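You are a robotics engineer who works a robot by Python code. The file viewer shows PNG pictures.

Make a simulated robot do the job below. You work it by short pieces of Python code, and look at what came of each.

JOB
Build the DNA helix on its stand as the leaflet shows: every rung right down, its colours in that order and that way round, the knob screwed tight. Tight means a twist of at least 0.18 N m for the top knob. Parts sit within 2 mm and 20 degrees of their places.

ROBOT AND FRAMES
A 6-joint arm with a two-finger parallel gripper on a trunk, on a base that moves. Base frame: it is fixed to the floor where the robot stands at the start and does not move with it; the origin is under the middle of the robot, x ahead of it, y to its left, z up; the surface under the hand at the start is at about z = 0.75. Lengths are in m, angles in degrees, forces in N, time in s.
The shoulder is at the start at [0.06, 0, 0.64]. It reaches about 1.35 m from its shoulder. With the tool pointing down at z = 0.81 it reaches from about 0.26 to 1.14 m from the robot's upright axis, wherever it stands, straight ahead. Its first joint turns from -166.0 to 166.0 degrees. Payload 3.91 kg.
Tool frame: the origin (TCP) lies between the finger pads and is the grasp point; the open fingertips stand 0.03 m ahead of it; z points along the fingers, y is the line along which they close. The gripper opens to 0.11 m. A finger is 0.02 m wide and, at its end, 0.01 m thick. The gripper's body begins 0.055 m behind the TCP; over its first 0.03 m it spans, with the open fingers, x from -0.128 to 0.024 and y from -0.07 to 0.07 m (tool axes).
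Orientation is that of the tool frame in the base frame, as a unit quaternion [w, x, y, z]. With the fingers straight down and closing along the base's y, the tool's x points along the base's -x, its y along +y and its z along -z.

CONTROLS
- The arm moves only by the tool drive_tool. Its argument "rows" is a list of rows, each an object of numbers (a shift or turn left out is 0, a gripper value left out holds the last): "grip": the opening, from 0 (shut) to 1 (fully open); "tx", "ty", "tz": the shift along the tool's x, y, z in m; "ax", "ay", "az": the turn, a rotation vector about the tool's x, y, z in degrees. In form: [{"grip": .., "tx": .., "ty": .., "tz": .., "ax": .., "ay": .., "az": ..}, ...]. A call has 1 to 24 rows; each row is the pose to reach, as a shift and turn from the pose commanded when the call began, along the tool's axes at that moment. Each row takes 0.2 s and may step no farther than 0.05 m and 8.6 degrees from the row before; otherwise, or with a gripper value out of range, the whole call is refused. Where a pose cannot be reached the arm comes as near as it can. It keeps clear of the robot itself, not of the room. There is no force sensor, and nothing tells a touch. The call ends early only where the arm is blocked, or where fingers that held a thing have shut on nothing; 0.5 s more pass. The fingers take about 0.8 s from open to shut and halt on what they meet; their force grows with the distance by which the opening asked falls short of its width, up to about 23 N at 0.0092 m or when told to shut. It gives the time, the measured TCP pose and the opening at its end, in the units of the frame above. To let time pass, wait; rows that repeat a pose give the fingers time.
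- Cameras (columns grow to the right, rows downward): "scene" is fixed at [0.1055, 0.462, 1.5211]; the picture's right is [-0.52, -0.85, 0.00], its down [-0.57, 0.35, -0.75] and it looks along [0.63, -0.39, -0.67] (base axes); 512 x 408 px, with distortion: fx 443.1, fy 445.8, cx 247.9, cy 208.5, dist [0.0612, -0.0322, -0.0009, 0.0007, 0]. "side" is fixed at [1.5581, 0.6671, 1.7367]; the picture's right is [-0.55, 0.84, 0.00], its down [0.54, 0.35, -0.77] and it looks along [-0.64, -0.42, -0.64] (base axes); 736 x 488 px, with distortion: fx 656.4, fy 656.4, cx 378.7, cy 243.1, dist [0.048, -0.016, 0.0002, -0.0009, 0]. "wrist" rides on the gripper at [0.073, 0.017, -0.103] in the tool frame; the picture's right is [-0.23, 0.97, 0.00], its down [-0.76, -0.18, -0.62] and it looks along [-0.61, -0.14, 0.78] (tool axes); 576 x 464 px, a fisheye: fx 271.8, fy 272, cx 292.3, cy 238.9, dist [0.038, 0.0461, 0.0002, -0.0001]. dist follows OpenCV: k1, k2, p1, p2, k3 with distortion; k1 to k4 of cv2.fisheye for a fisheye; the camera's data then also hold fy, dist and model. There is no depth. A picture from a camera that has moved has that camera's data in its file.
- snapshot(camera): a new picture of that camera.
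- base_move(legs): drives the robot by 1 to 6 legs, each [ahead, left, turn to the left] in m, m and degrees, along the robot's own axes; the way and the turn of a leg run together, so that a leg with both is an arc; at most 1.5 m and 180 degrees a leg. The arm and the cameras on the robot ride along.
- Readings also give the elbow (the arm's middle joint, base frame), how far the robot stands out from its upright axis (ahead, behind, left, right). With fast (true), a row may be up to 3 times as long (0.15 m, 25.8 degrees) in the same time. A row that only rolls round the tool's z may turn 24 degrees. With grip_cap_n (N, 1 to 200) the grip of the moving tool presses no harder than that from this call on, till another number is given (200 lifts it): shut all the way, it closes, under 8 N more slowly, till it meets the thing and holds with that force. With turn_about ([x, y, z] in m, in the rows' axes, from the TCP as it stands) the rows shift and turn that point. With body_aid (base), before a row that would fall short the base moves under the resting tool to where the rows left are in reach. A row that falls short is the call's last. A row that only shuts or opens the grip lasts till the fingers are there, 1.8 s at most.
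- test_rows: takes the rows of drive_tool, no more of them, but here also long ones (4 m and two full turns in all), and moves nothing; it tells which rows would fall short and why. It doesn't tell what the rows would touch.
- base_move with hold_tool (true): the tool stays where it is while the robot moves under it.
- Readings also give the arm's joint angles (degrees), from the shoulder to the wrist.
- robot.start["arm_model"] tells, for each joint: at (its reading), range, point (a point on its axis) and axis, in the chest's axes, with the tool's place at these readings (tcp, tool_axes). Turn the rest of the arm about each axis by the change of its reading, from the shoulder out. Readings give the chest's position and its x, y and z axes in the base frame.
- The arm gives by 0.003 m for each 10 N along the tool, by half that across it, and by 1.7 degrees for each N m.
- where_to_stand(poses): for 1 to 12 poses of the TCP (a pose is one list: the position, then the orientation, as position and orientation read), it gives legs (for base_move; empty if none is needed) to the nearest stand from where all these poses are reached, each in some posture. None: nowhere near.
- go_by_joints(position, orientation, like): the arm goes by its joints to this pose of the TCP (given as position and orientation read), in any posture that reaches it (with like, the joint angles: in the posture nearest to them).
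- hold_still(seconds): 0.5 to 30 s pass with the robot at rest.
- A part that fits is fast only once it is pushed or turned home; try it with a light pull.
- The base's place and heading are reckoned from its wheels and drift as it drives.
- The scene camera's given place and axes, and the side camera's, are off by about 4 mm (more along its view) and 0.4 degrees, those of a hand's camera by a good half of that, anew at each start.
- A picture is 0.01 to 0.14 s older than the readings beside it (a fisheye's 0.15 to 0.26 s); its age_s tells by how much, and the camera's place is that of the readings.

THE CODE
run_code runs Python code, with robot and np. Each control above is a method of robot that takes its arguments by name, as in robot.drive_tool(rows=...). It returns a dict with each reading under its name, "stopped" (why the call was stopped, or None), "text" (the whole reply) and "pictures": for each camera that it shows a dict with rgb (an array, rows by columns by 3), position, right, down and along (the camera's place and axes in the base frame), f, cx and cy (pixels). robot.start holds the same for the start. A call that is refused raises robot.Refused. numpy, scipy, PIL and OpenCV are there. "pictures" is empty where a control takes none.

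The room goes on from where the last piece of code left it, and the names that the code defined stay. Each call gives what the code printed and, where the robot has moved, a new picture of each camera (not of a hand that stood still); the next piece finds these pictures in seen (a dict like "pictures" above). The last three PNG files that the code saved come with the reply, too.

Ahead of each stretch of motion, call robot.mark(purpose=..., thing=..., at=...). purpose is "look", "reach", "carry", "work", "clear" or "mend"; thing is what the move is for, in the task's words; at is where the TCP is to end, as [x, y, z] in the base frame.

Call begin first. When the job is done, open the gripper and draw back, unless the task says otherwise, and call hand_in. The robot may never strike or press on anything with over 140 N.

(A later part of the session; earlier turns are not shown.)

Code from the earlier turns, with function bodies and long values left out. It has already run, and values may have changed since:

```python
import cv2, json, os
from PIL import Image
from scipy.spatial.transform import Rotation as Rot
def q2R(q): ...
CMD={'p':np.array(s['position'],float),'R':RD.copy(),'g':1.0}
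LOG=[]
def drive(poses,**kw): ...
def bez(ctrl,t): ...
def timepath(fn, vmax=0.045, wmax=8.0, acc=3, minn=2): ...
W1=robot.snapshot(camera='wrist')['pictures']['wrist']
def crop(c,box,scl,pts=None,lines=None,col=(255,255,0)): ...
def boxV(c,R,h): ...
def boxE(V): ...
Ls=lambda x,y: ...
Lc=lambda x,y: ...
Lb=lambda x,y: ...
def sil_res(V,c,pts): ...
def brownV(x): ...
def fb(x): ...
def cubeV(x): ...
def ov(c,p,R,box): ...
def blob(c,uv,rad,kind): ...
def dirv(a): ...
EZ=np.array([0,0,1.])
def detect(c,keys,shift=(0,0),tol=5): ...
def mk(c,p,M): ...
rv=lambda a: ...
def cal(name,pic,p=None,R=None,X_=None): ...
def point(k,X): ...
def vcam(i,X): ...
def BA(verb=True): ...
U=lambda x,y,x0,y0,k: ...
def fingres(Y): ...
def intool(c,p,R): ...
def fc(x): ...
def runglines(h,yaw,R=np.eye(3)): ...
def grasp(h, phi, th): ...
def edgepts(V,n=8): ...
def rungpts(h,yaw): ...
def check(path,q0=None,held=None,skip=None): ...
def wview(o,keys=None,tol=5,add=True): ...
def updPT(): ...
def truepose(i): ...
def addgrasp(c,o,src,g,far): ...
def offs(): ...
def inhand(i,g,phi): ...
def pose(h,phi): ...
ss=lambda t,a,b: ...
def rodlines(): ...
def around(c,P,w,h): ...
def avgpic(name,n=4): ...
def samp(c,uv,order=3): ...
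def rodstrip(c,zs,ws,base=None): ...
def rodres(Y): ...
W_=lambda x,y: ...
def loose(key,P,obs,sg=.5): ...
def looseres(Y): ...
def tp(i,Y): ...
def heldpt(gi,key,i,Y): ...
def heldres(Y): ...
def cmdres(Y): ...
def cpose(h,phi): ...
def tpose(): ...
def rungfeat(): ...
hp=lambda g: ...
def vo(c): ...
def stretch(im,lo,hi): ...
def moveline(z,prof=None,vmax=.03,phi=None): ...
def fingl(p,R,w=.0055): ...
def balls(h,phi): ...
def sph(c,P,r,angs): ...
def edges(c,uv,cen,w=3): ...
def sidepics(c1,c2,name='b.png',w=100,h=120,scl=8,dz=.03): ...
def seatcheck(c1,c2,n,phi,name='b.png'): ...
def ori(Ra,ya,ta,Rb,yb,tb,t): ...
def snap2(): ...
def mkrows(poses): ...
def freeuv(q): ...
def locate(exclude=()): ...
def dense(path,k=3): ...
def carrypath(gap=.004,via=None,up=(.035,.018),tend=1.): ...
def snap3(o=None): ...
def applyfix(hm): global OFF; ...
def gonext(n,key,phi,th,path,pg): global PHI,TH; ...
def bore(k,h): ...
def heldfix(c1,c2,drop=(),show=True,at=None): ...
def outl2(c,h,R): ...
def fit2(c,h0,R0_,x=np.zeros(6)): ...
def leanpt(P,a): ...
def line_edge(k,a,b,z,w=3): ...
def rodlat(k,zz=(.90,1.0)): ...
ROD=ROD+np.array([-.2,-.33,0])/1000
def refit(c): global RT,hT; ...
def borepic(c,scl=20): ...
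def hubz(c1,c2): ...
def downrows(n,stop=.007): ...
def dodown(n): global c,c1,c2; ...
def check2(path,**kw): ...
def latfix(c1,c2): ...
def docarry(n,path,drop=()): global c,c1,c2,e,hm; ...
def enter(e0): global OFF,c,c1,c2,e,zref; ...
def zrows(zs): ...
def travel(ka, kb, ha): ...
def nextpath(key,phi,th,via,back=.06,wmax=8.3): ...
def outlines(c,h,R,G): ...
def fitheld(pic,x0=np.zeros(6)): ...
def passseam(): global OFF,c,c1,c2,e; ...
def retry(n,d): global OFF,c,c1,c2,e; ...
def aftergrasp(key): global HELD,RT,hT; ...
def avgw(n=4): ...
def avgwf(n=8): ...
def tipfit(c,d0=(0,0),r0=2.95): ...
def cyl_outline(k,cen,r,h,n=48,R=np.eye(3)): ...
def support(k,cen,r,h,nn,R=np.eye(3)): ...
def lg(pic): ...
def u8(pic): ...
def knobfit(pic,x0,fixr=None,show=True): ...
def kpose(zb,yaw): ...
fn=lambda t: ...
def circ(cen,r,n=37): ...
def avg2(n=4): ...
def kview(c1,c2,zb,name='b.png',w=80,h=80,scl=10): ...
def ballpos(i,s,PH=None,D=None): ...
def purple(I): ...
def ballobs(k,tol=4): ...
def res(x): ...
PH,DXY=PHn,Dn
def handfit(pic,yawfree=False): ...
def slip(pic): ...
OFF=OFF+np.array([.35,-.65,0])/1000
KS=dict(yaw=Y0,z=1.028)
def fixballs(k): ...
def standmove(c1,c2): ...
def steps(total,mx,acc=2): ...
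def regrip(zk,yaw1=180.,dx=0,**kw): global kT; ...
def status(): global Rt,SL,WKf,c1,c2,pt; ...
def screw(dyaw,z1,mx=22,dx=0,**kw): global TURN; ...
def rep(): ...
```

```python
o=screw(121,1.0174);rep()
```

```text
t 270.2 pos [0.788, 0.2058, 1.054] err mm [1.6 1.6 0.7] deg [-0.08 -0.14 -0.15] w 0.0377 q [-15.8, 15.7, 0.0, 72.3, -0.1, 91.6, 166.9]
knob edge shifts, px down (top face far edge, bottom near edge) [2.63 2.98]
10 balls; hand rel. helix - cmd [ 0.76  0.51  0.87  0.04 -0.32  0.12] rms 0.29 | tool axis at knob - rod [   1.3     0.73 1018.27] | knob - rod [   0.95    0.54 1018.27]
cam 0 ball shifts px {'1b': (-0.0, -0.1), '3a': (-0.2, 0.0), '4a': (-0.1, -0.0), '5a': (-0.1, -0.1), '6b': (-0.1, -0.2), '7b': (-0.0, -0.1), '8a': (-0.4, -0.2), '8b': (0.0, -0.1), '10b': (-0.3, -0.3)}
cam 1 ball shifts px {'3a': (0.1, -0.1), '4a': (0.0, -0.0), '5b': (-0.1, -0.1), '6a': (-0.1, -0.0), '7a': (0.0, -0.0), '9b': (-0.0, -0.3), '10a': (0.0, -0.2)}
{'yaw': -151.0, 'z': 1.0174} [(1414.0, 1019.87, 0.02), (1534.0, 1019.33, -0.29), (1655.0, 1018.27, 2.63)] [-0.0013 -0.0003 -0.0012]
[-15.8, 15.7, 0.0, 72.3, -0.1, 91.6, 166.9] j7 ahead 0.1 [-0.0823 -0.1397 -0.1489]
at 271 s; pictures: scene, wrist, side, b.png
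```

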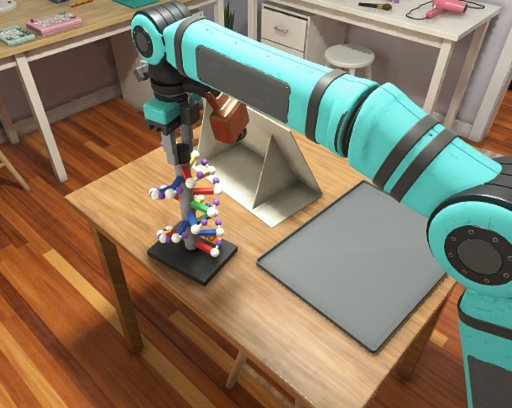

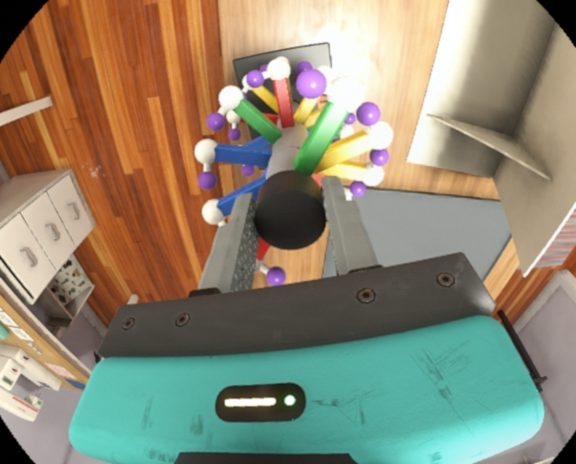

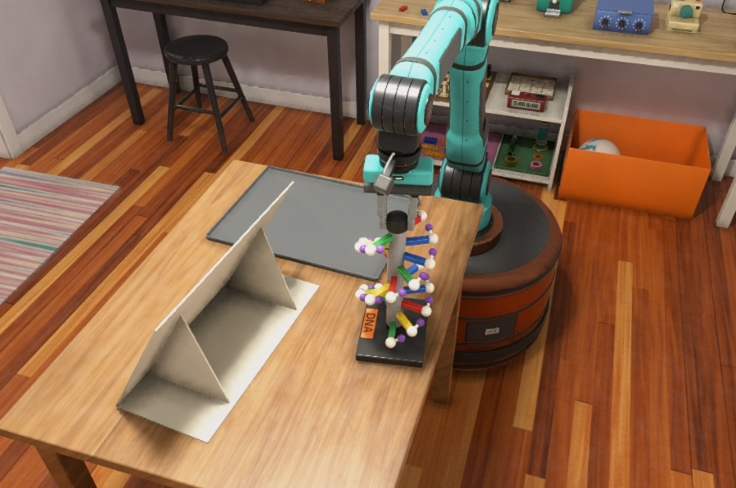

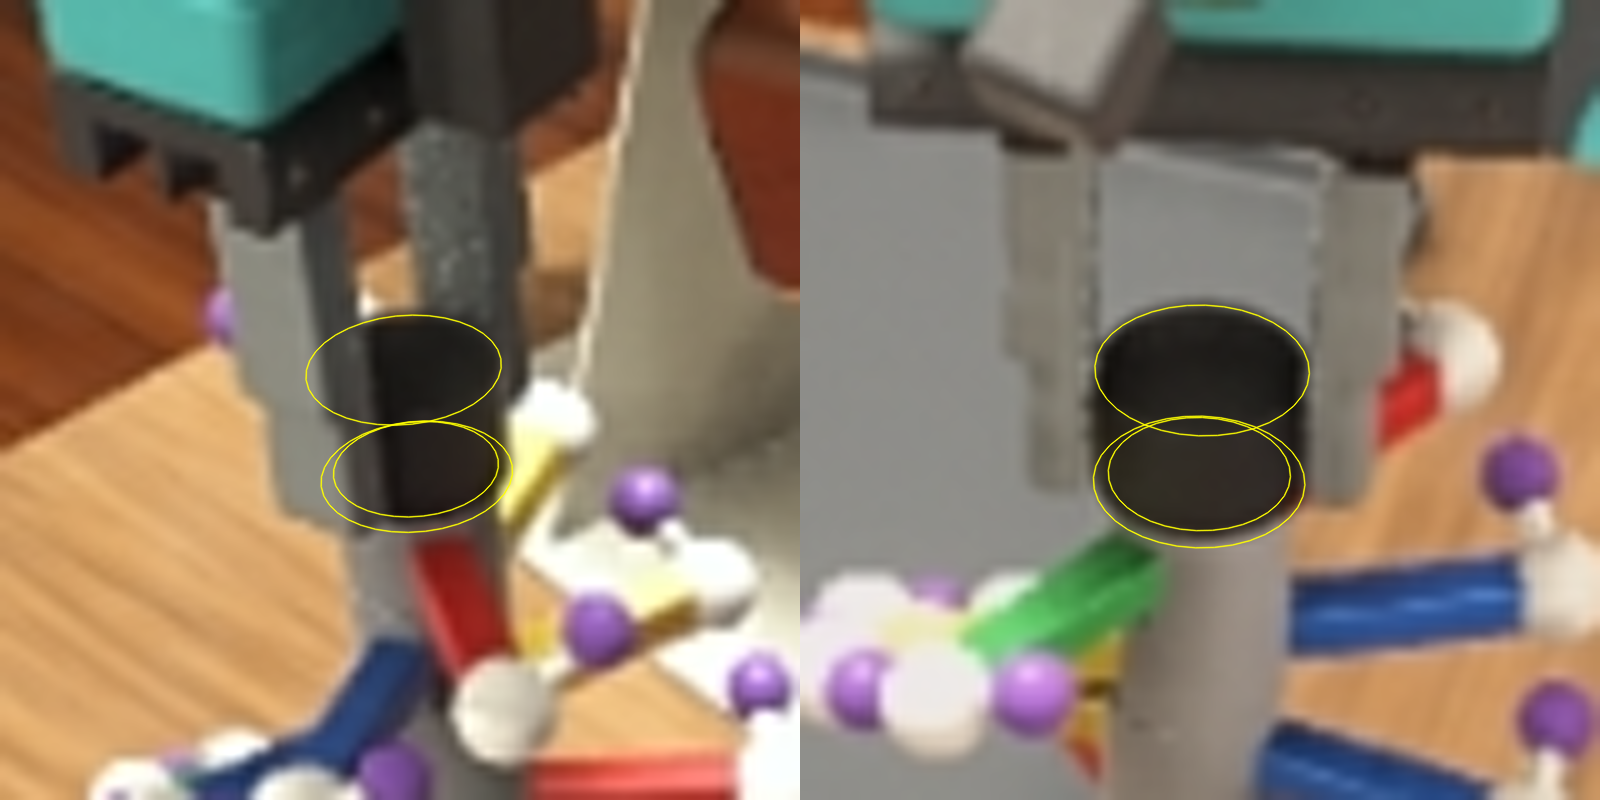

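```python
o=regrip(1.0192,yaw1=-55.,dx=.0008,grip_cap_n=14);rep()
```

```text
t 273.8 pos [0.7866, 0.2034, 1.0555] err mm [ 1.3 -0.6  0.4] deg [-0.1   0.05 -0.03] w 0.0373 q [-15.8, 15.5, 0.0, 72.5, -0.2, 91.8, 70.8]
knob edge shifts, px down (top face far edge, bottom near edge) [-0.54 -0.31]
7 balls; hand rel. helix - cmd [-0.92  0.14 -0.06  0.01 -0.31  0.3 ] rms 0.28 | tool axis at knob - rod [  -0.73    0.15 1019.14] | knob - rod [  -0.73    0.15 1019.14]
cam 0 ball shifts px {'1b': (0.0, -0.1), '2b': (-0.0, -0.0), '3a': (-0.1, 0.0), '4a': (-0.2, -0.0), '5a': (-0.1, -0.1), '6b': (0.2, -0.2), '7b': (-0.0, -0.1), '8a': (-0.4, -0.2), '8b': (0.1, -0.1), '10b': (-0.2, -0.3)}
cam 1 ball shifts px {'3a': (0.1, 0.1), '4a': (0.1, -0.0), '5b': (-0.1, -0.1), '6a': (-0.2, -0.1), '7a': (0.1, -0.0), '10a': (0.0, -0.2), '10b': (0.3, 0.2)}
{'yaw': -55.0, 'z': 1.0192} [(1534.0, 1019.33, -0.29), (1655.0, 1018.27, 2.63), (1655.0, 1019.14, -0.54)] [-0.0005 -0.0003 -0.0012]
[-15.8, 15.5, 0.0, 72.5, -0.2, 91.8, 70.8] j7 ahead 0.0 [-0.1016  0.0529 -0.0261]
at 274 s; pictures: scene, wrist, side, b.png
```

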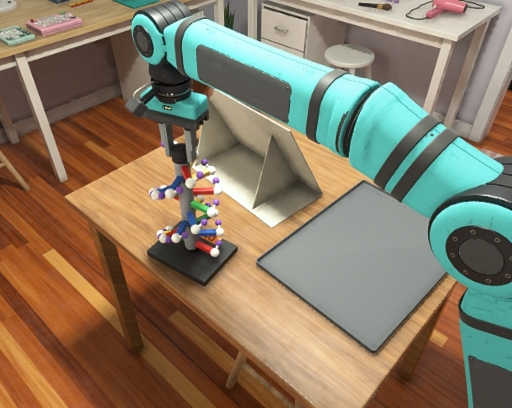

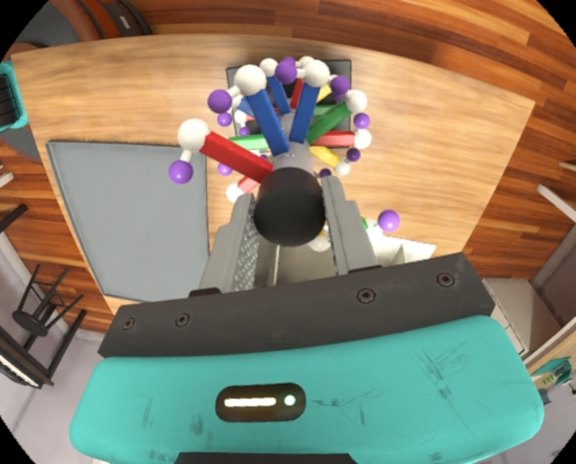

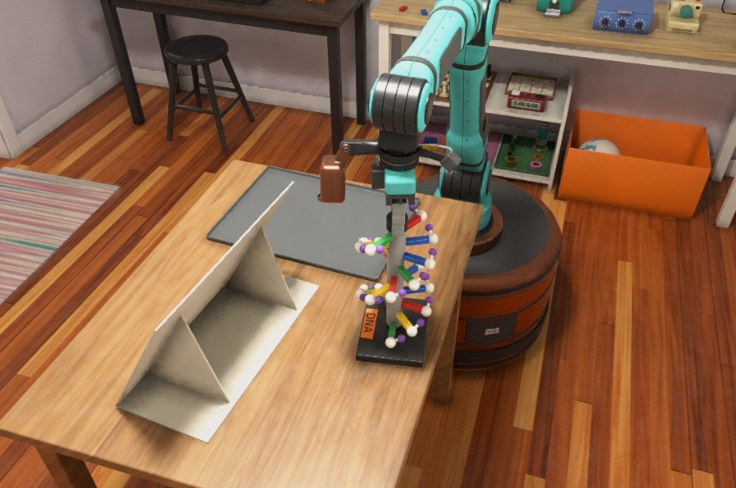

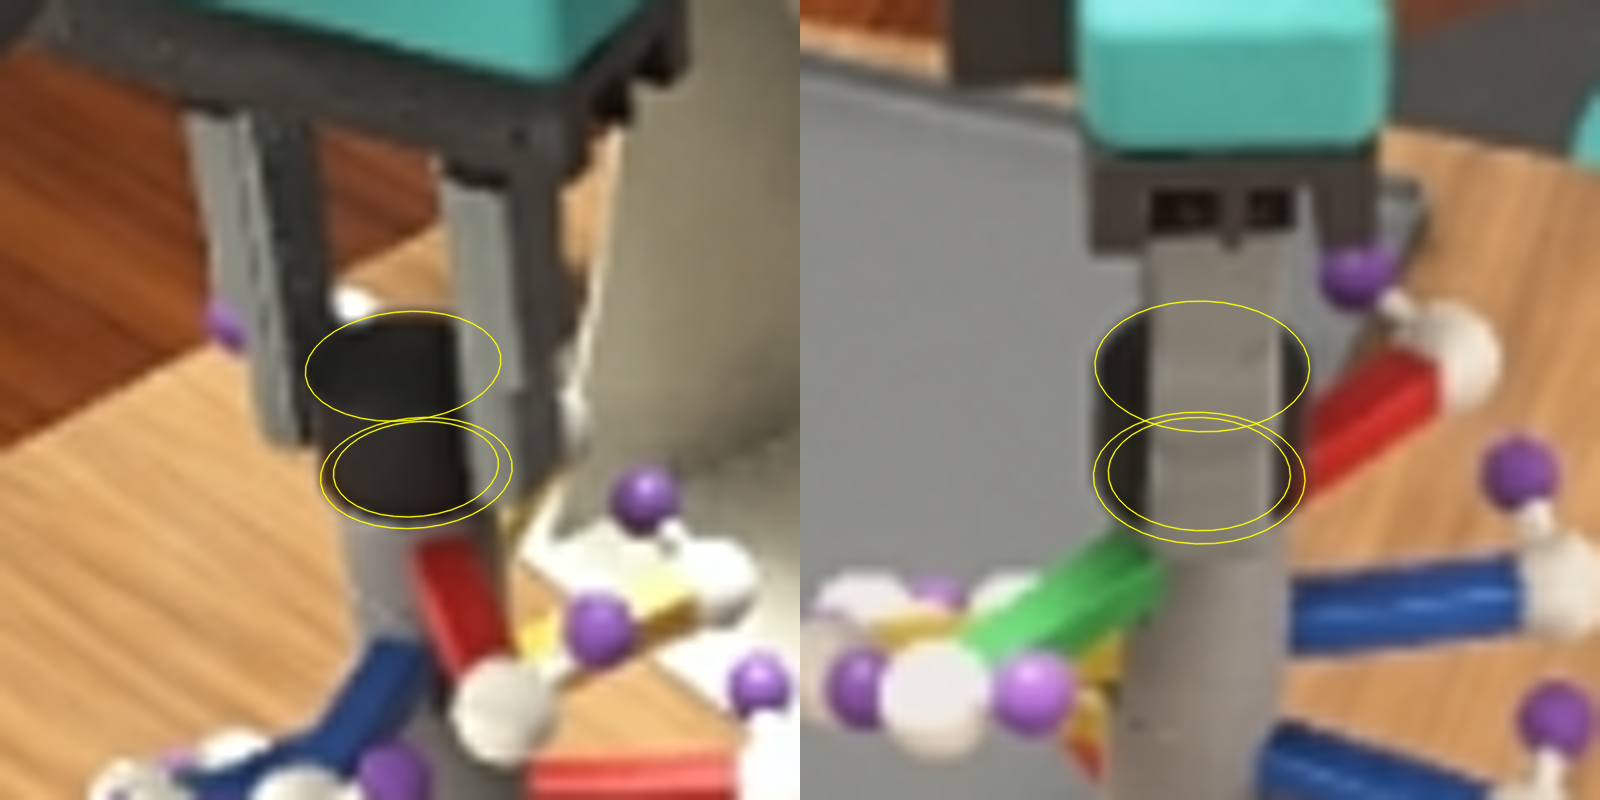

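```python
o=screw(10,1.0168,mx=3.5,dx=-.0009);rep()
```

```text
t 275.4 pos [0.7867, 0.2034, 1.0554] err mm [ 0.5 -0.6  2.7] deg [-0.19  0.12  0.67] w 0.0373 q [-15.8, 15.7, 0.0, 72.3, -0.2, 92.0, 80.1]
knob edge shifts, px down (top face far edge, bottom near edge) [-0.72 -0.6 ]
10 balls; hand rel. helix - cmd [-0.54 -0.01  2.27 -0.04 -0.1   0.78] rms 0.23 | tool axis at knob - rod [  -0.47   -0.04 1019.07] | knob - rod [  -0.47   -0.04 1019.07]
cam 0 ball shifts px {'1b': (-0.0, -0.1), '3a': (-0.2, 0.0), '4a': (-0.2, 0.0), '5a': (-0.2, -0.1), '6b': (0.7, -0.4), '7b': (-0.0, -0.1), '8a': (-0.4, -0.2), '10b': (-0.4, -0.1)}
cam 1 ball shifts px {'3a': (0.0, 0.1), '4a': (0.1, -0.0), '5b': (-0.1, -0.0), '6a': (-0.2, -0.1), '7a': (0.1, -0.0), '9b': (-0.0, -0.2), '10a': (-0.0, -0.2), '10b': (0.2, -0.3)}
{'yaw': -65.0, 'z': 1.0168} [(1655.0, 1018.27, 2.63), (1655.0, 1019.14, -0.54), (1665.0, 1019.07, -0.72)] [-0.0014 -0.0003 -0.0012]
[-15.8, 15.7, 0.0, 72.3, -0.2, 92.0, 80.2] j7 ahead -0.6 [-0.1932  0.1231  0.4793]
at 276 s; pictures: scene, wrist, side, b.png
```

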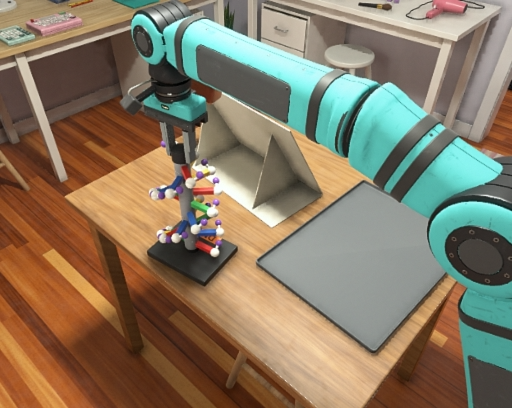

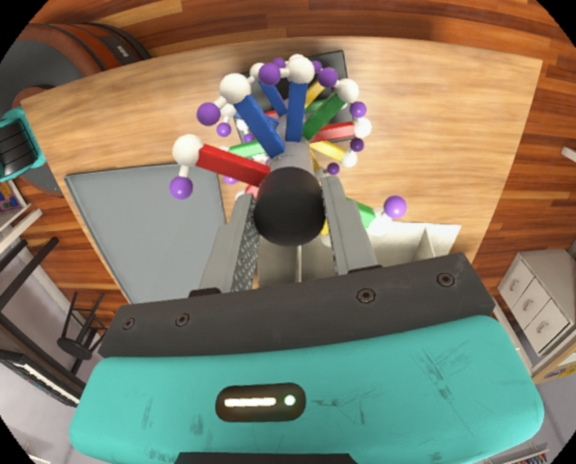

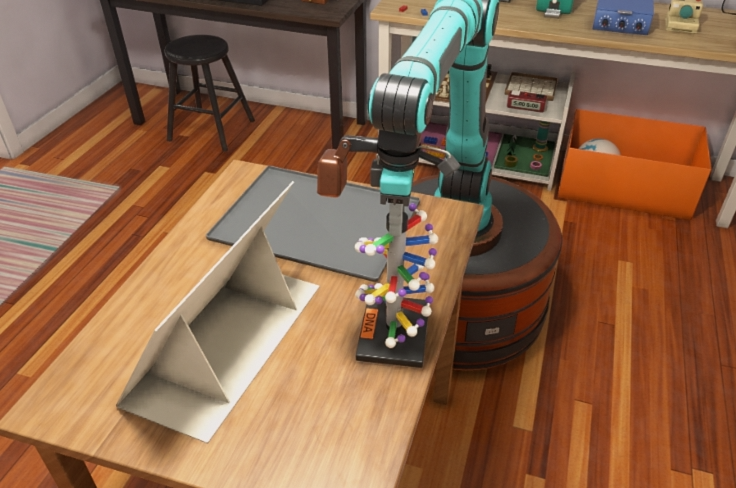

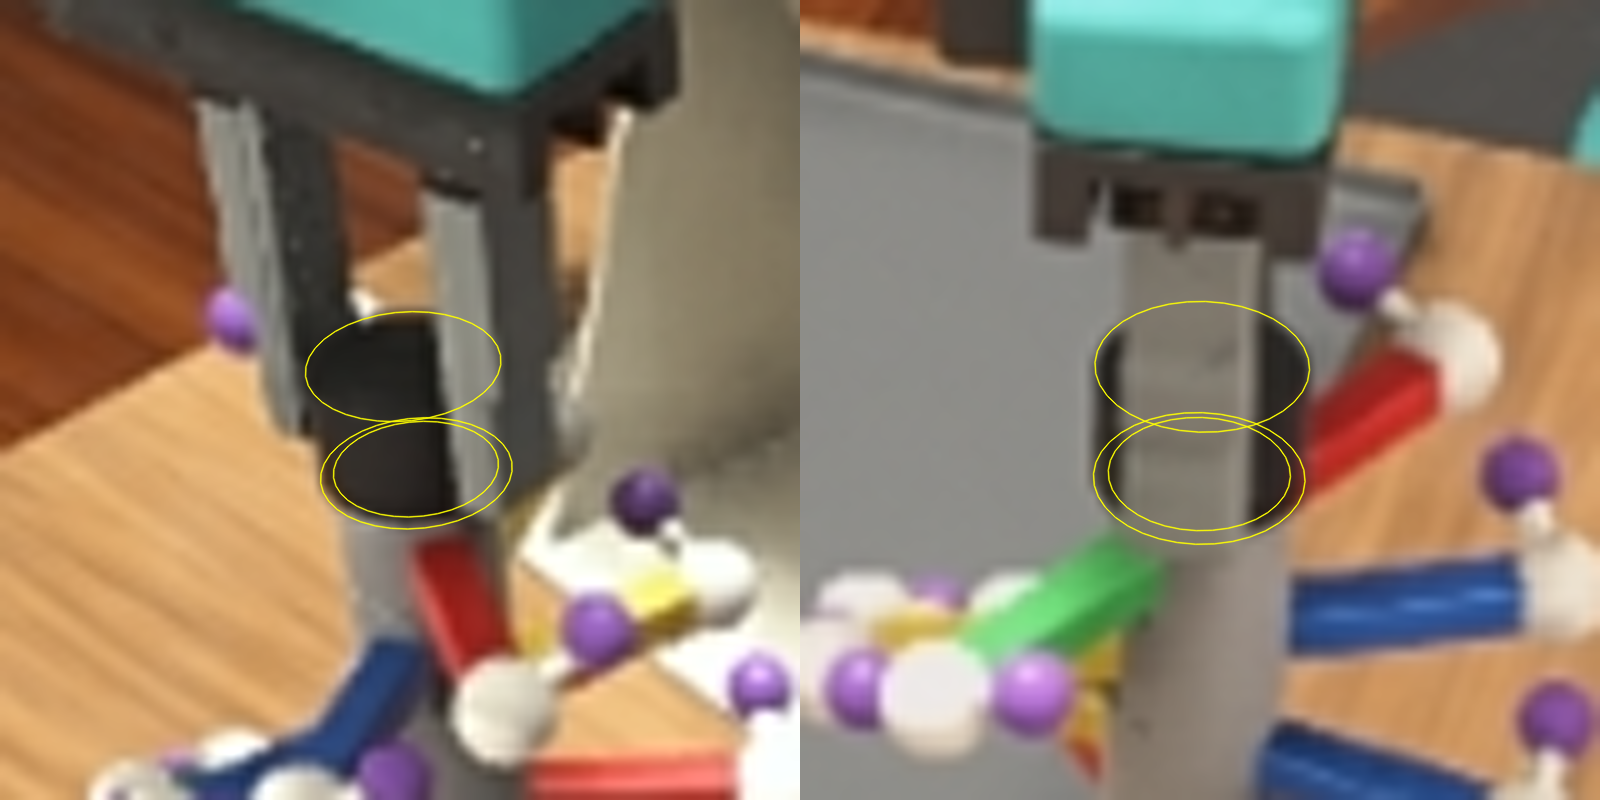

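```python
o=screw(5,1.0166,mx=2.5);rep()
```

```text
t 276.8 pos [0.7858, 0.2042, 1.0551] err mm [-0.4  0.2  2.6] deg [-0.15  0.38  0.52] w 0.0373 q [-15.7, 15.8, 0.0, 72.2, -0.1, 92.2, 85.2]
knob edge shifts, px down (top face far edge, bottom near edge) [-1.07 -1.33]
10 balls; hand rel. helix - cmd [-0.   -0.6   2.2  -0.03  0.21  0.67] rms 0.28 | tool axis at knob - rod [  -0.13   -0.62 1018.8 ] | knob - rod [  -0.13   -0.62 1018.8 ]
cam 0 ball shifts px {'1b': (0.0, -0.1), '3a': (-0.2, 0.0), '4a': (-0.2, -0.0), '5a': (-0.2, -0.1), '7b': (-0.0, -0.1), '8a': (-0.5, -0.2), '10a': (-0.5, 0.2), '10b': (-0.4, -0.1)}
cam 1 ball shifts px {'3a': (0.0, 0.1), '4a': (0.1, -0.0), '5b': (-0.1, 0.0), '6a': (-0.2, -0.0), '7a': (0.1, -0.0), '9b': (-0.1, -0.2), '10a': (-0.1, -0.2), '10b': (0.3, -0.3)}
{'yaw': -70.0, 'z': 1.0166} [(1655.0, 1019.14, -0.54), (1665.0, 1019.07, -0.72), (1670.0, 1018.8, -1.07)] [-0.0014 -0.0003 -0.0012]
[-15.7, 15.8, 0.0, 72.2, -0.1, 92.2, 85.3] j7 ahead -0.4 [-0.1502  0.3851  0.4574]
at 277 s; pictures: scene, wrist, side, b.png
```

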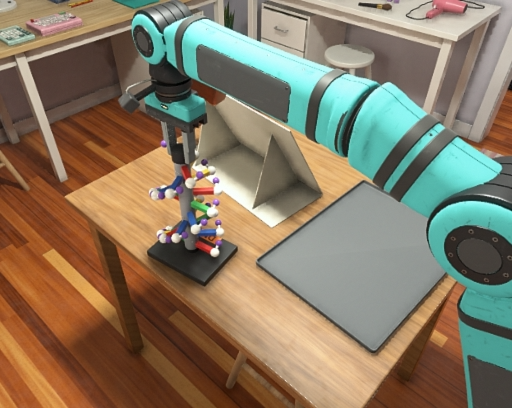

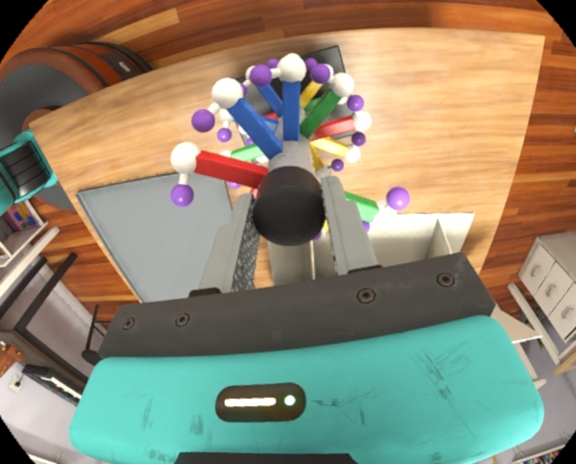

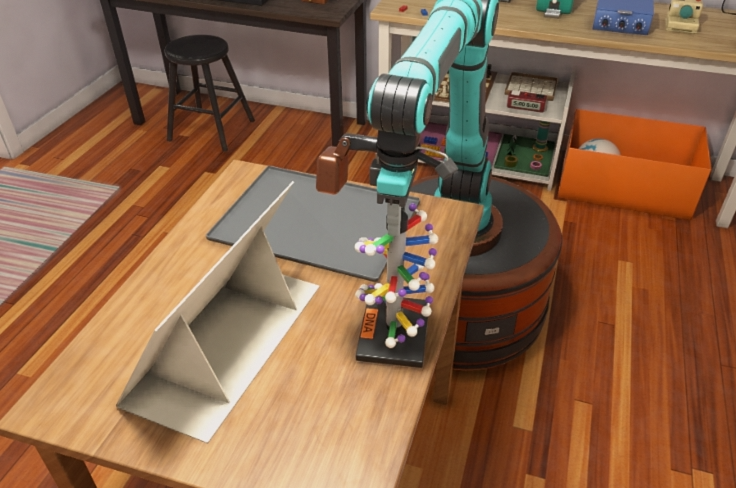

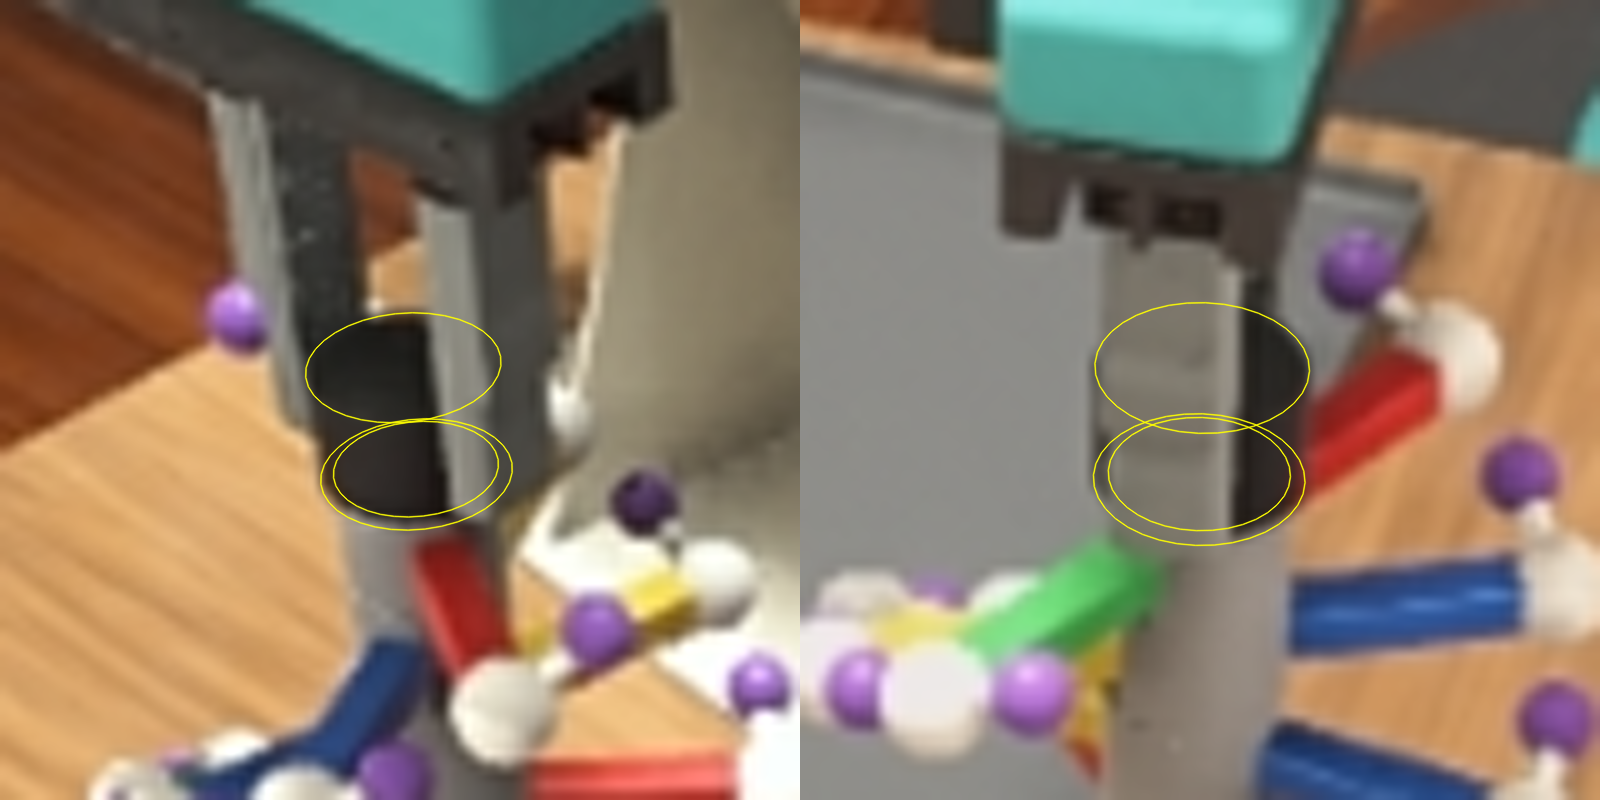

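```python
robot.mark(purpose='work',thing='top knob',at=kpose(1.0212,-69.6)[0].tolist())
o=drive([(*kpose(1.019,-69.6),None),(*kpose(1.0212,-69.6),None)]);KS.update(yaw=-69.6,z=1.0212);status()
```

```text
t 277.9 pos [0.7866, 0.2033, 1.0543] err mm [ 0.4 -0.7 -2.8] deg [-0.18  0.54 -0.13] w 0.0372 q [-15.7, 15.9, 0.0, 72.0, -0.1, 92.4, 85.4]
knob edge shifts, px down (top face far edge, bottom near edge) [-1.01 -1.36]
10 balls; hand rel. helix - cmd [ 0.01 -0.6  -2.4  -0.04  0.22  0.22] rms 0.28 | tool axis at knob - rod [  -0.13   -0.63 1018.8 ] | knob - rod [  -0.13   -0.63 1018.8 ]
cam 0 ball shifts px {'1b': (-0.1, -0.2), '3a': (-0.2, -0.1), '4a': (-0.3, -0.2), '5a': (-0.3, -0.2), '6b': (0.6, -0.6), '7b': (-0.2, -0.3), '8a': (-0.6, -0.4), '10a': (-0.8, 0.1), '10b': (-0.6, -0.2)}
cam 1 ball shifts px {'3a': (0.1, 0.1), '4a': (0.0, 0.1), '5b': (-0.2, 0.0), '6a': (-0.2, 0.2), '7a': (0.0, 0.1), '9b': (-0.2, -0.0), '10a': (-0.1, 0.1), '10b': (0.3, -0.2)}
{'yaw': -69.6, 'z': 1.0212} [(1665.0, 1019.07, -0.72), (1670.0, 1018.8, -1.07), (1670.0, 1018.8, -1.01)] [-0.0014 -0.0003 -0.0012]
at 278 s; pictures: scene, wrist, side, b.png
```

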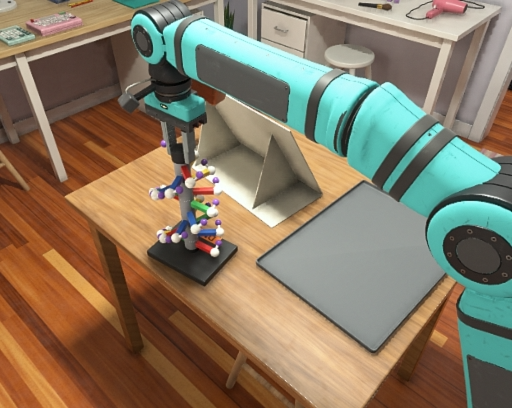

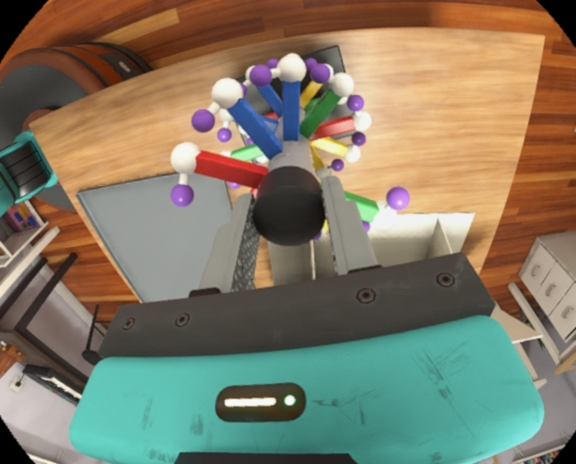

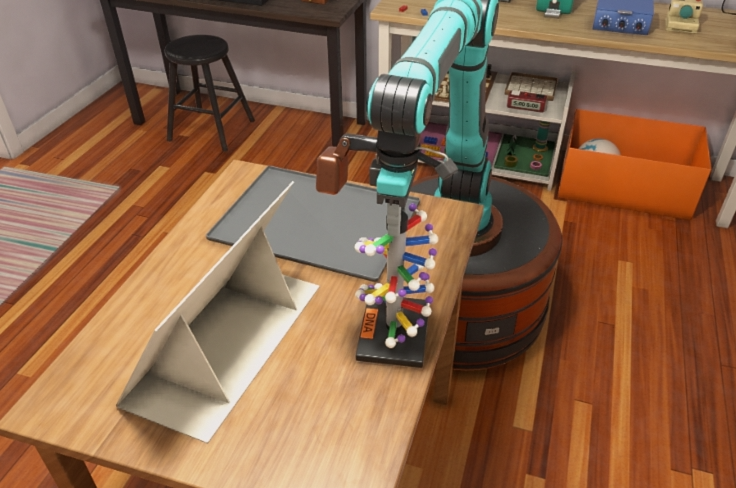

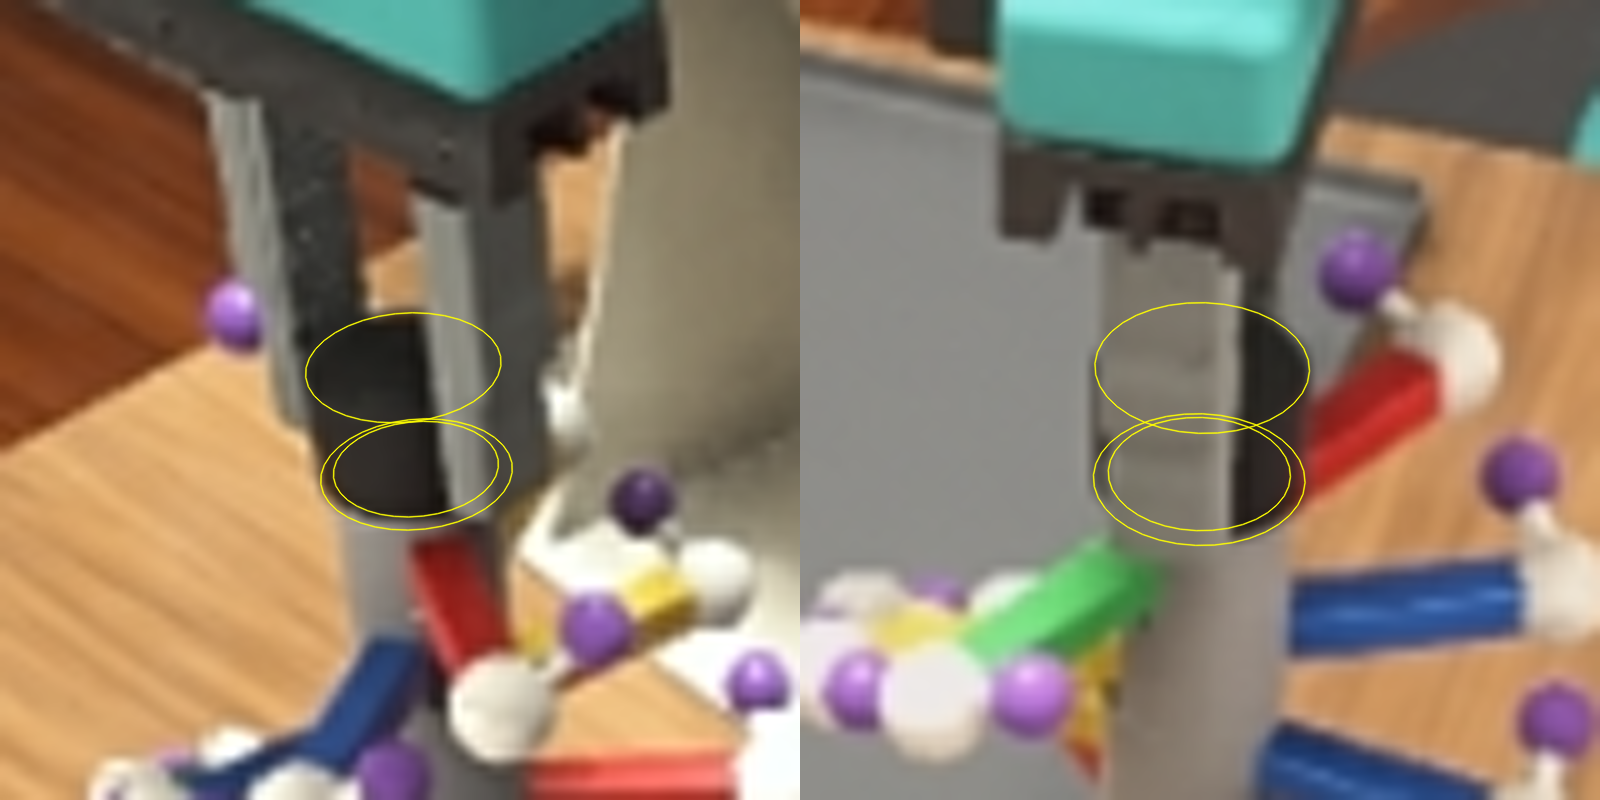

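```python
p0,R0=kpose(1.0197,-69.6);pend=np.array([.62,.08,1.16])
fn=lambda t:(bez([p0,p0+.06*EZ,p0+.11*EZ,pend],t),R0,.5+.3*ss(t,.3,.9))
path=[(p0,R0,.5),(p0,R0,.5)]+timepath(fn,acc=3)
path[0]=(p0,R0,None)
print(robot.test_rows(rows=mkrows(path))['text'],[p[0].round(3) for p in path])
robot.mark(purpose='clear',thing='top knob',at=pend.tolist())
o=drive(path,grip_cap_n=200)
c1,c2=avg2(4);standmove(c1,c2)
for n in(10,9,8,7):seatcheck(c1,c2,n,PH[n-1])
Image.fromarray(np.hstack([crop(k,around(k,ROD+.90*EZ,130,170),6) for k in(c1,c2)])).save('b.png')
Image.fromarray(np.hstack([crop(k,around(k,ROD+1.025*EZ,50,50),15) for k in(c1,c2)])).save('a.png')
```

```text
every row is in reach [array([0.786, 0.204, 1.056]), array([0.786, 0.204, 1.056]), array([0.786, 0.204, 1.068]), array([0.784, 0.203, 1.094]), array([0.77 , 0.192, 1.128]), array([0.743, 0.172, 1.146]), array([0.713, 0.149, 1.155]), array([0.682, 0.126, 1.159]), array([0.651, 0.103, 1.16 ]), array([0.63 , 0.088, 1.16 ]), array([0.62, 0.08, 1.16])]
t 280.8 pos [0.6205, 0.0789, 1.1601] err mm [ 0.5 -1.1  0.1] deg [-0.13 -0.19 -0.13] w 0.0873 q [-8.1, -1.6, 0.0, 82.4, -0.1, 99.0, 77.8]
cam 0 ball shifts px {'1b': (-0.0, -0.1), '3a': (-0.1, -0.1), '4a': (-0.1, -0.1), '5a': (-0.2, -0.1), '6b': (-0.1, -0.2), '7b': (-0.0, -0.1), '8a': (-0.2, -0.2), '8b': (0.1, -0.1), '10a': (0.0, -0.2), '10b': (-0.4, -0.1)}
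cam 1 ball shifts px {'3a': (-0.0, -0.0), '5b': (-0.1, -0.0), '6a': (-0.1, -0.1), '7a': (0.0, -0.2), '8a': (0.0, -0.2), '9a': (0.2, -0.0), '9b': (-0.1, -0.3), '10a': (-0.1, -0.1), '10b': (0.3, -0.2)}
  ball 0 cam 0 [-0.21 -0.85] size 1.04 px per mm up [-0.06 -0.42]
  ball 0 cam 1 [-0.54  0.86] size 0.93 px per mm up [ 0.   -0.45]
ball 0 off mm [ 2.3 -0.1  0.2]
  ball 1 cam 0 [-0.72 -0.27] size 0.9 px per mm up [-0.04 -0.43]
  ball 1 cam 1 [ 0.19 -0.07] size 1.08 px per mm up [ 0.02 -0.44]
ball 1 off mm [0.7 0.9 0.8]
  ball 0 cam 0 [-0.52 -0.86] size 1.16 px per mm up [-0.06 -0.42]
  ball 0 cam 1 [0.26 0.26] size 0.96 px per mm up [ 0.03 -0.43]
ball 0 off mm [1.3 0.8 1. ]
  ball 1 cam 1 [-1.03  0.14] size 0.9 px per mm up [-0.01 -0.44]
  ball 0 cam 0 [-0.31 -1.01] size 0.99 px per mm up [-0.07 -0.4 ]
  ball 0 cam 1 [-0.3   0.16] size 1.02 px per mm up [ 0.03 -0.42]
ball 0 off mm [1.7 0.  1.1]
  ball 1 cam 0 [ 0.1  -0.95] size 0.97 px per mm up [-0.03 -0.39]
  ball 0 cam 1 [0.66 0.83] size 1.07 px per mm up [ 0.03 -0.42]
  ball 1 cam 0 [-0.1  -0.69] size 0.92 px per mm up [-0.02 -0.38]
at 281 s; pictures: scene, wrist, side, b.png, a.png
```

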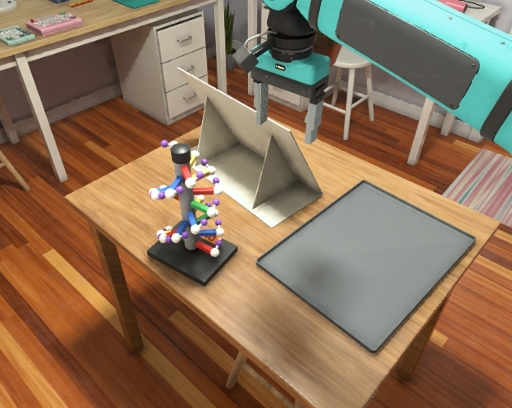

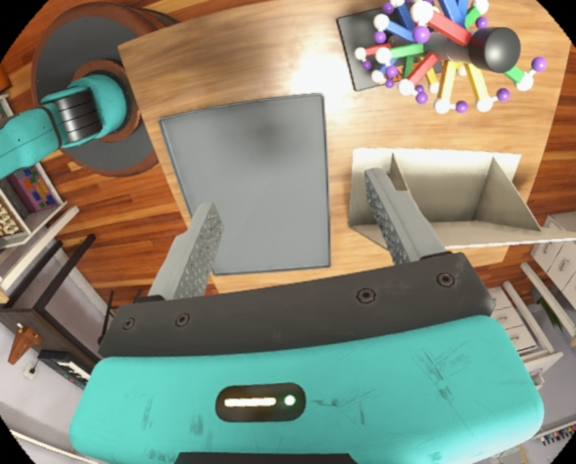

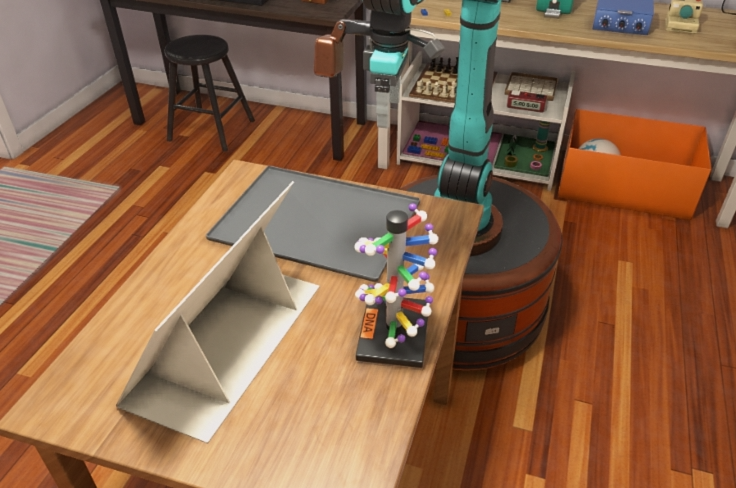

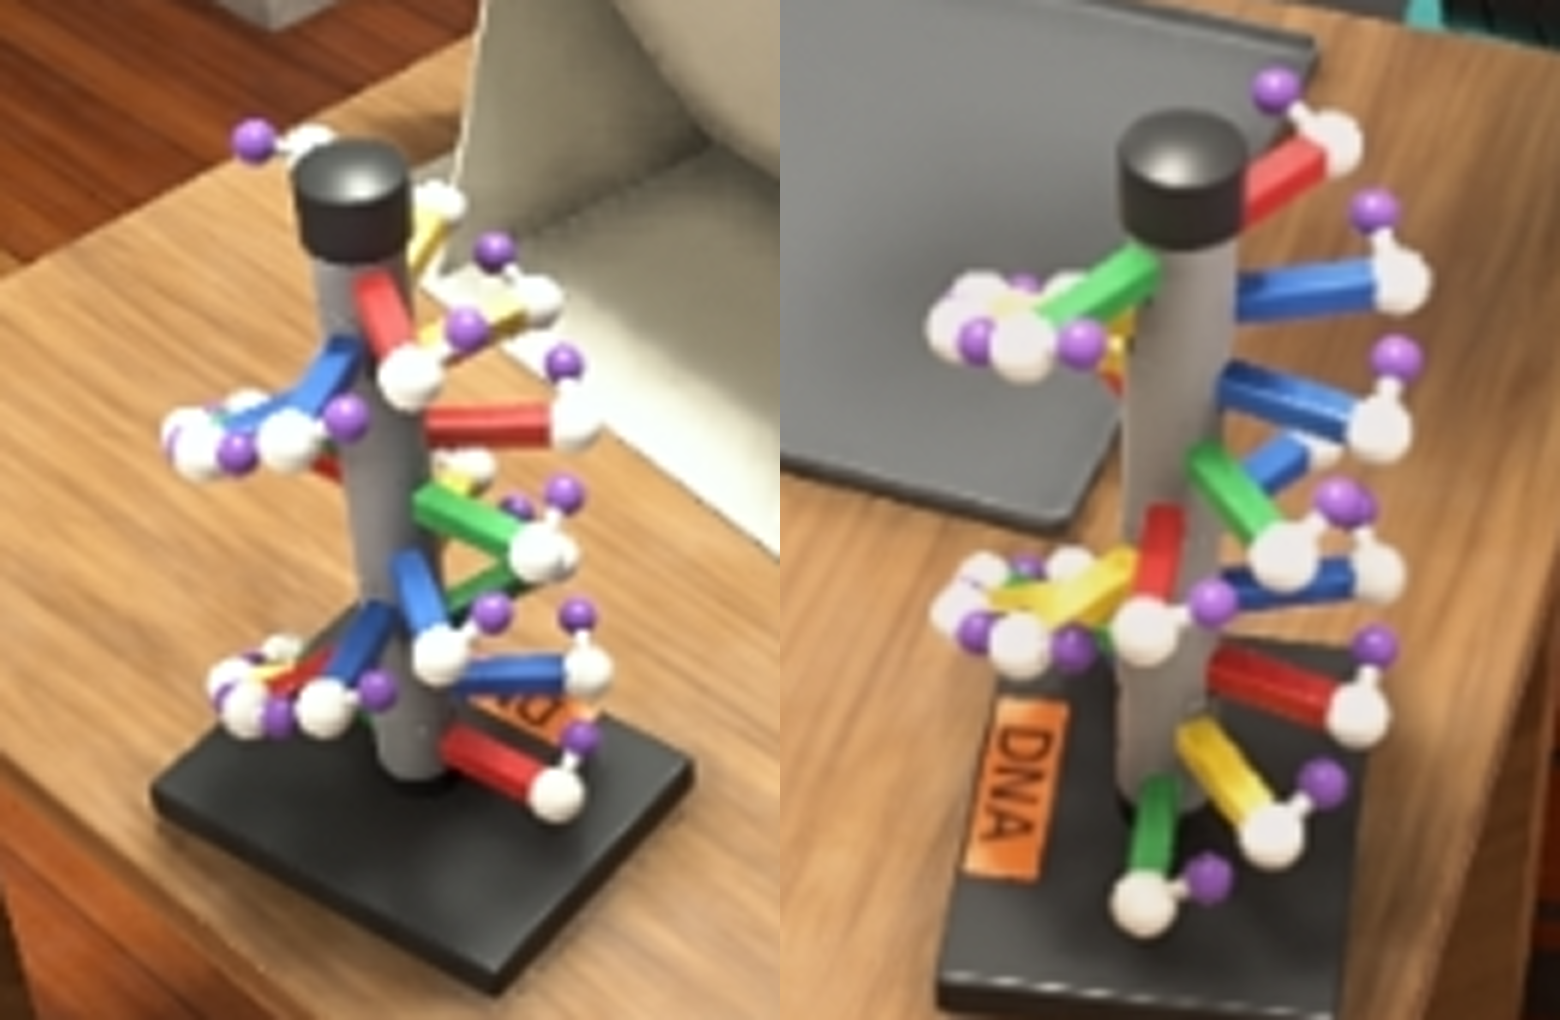

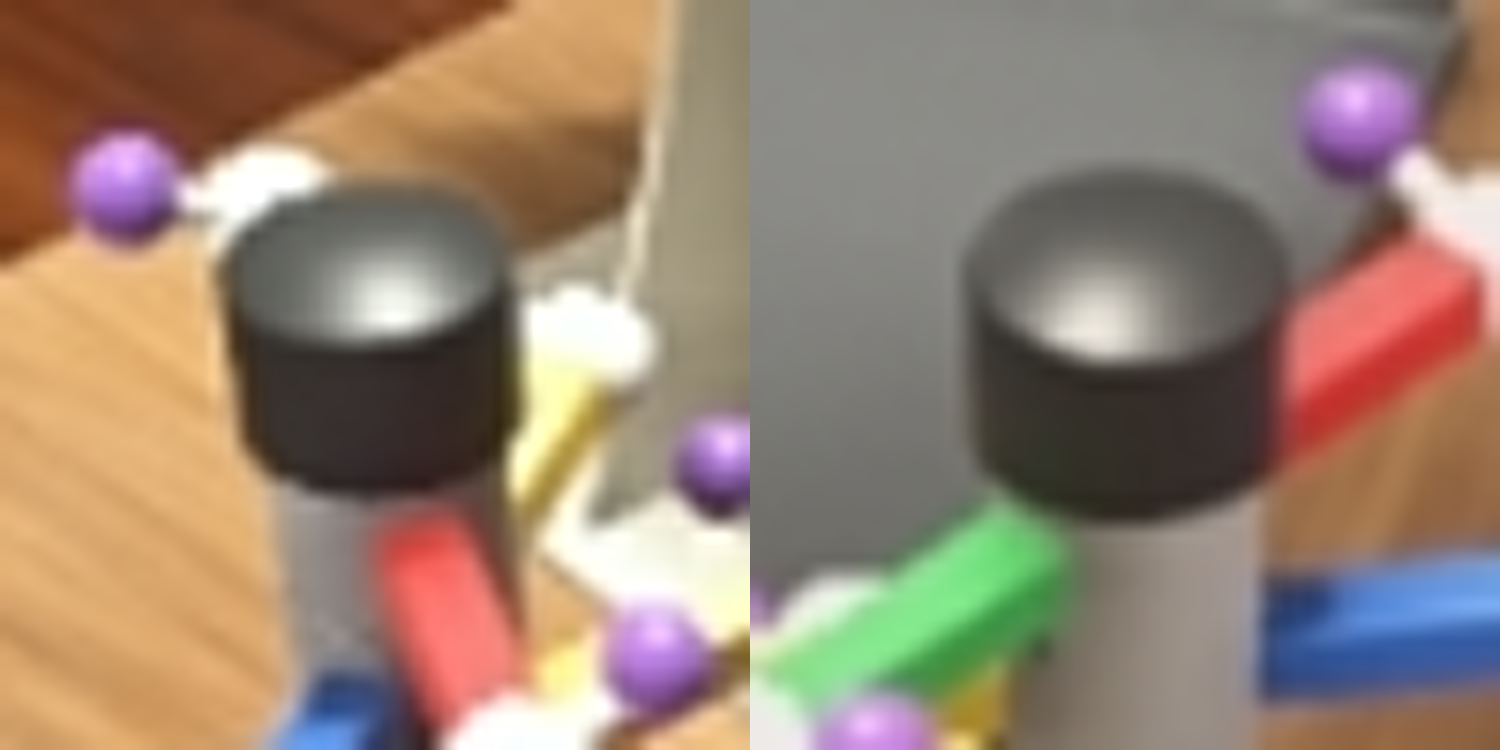

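```python
import os
print([f for f in os.listdir('.') if f.endswith('png')])
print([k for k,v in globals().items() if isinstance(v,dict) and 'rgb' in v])
print([(i,o['position']) for i,(cm,o) in enumerate(LOG[:5])])
ims=[o['pictures']['wrist']['rgb'] for cm,o in LOG[:3] if 'wrist' in o['pictures']]
Image.fromarray(np.hstack(ims)).save('a.png')
```

```text
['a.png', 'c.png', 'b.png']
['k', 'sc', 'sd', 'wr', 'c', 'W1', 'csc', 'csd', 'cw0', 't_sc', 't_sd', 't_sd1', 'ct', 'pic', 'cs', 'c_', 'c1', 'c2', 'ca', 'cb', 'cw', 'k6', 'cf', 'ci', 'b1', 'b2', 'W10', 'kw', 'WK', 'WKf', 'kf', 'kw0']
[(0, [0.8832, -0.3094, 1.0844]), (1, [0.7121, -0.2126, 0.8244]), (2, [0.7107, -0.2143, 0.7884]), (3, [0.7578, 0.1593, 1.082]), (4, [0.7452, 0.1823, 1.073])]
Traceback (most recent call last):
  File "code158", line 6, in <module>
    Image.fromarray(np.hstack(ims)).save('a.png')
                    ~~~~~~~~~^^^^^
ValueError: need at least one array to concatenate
at 281 s; pictures: none, as the robot has not moved
```

```python
Image.fromarray(cv2.resize(W1['rgb'],None,fx=3,fy=3,interpolation=cv2.INTER_CUBIC)).save('a.png')
```

```text
at 281 s; pictures: a.png
```

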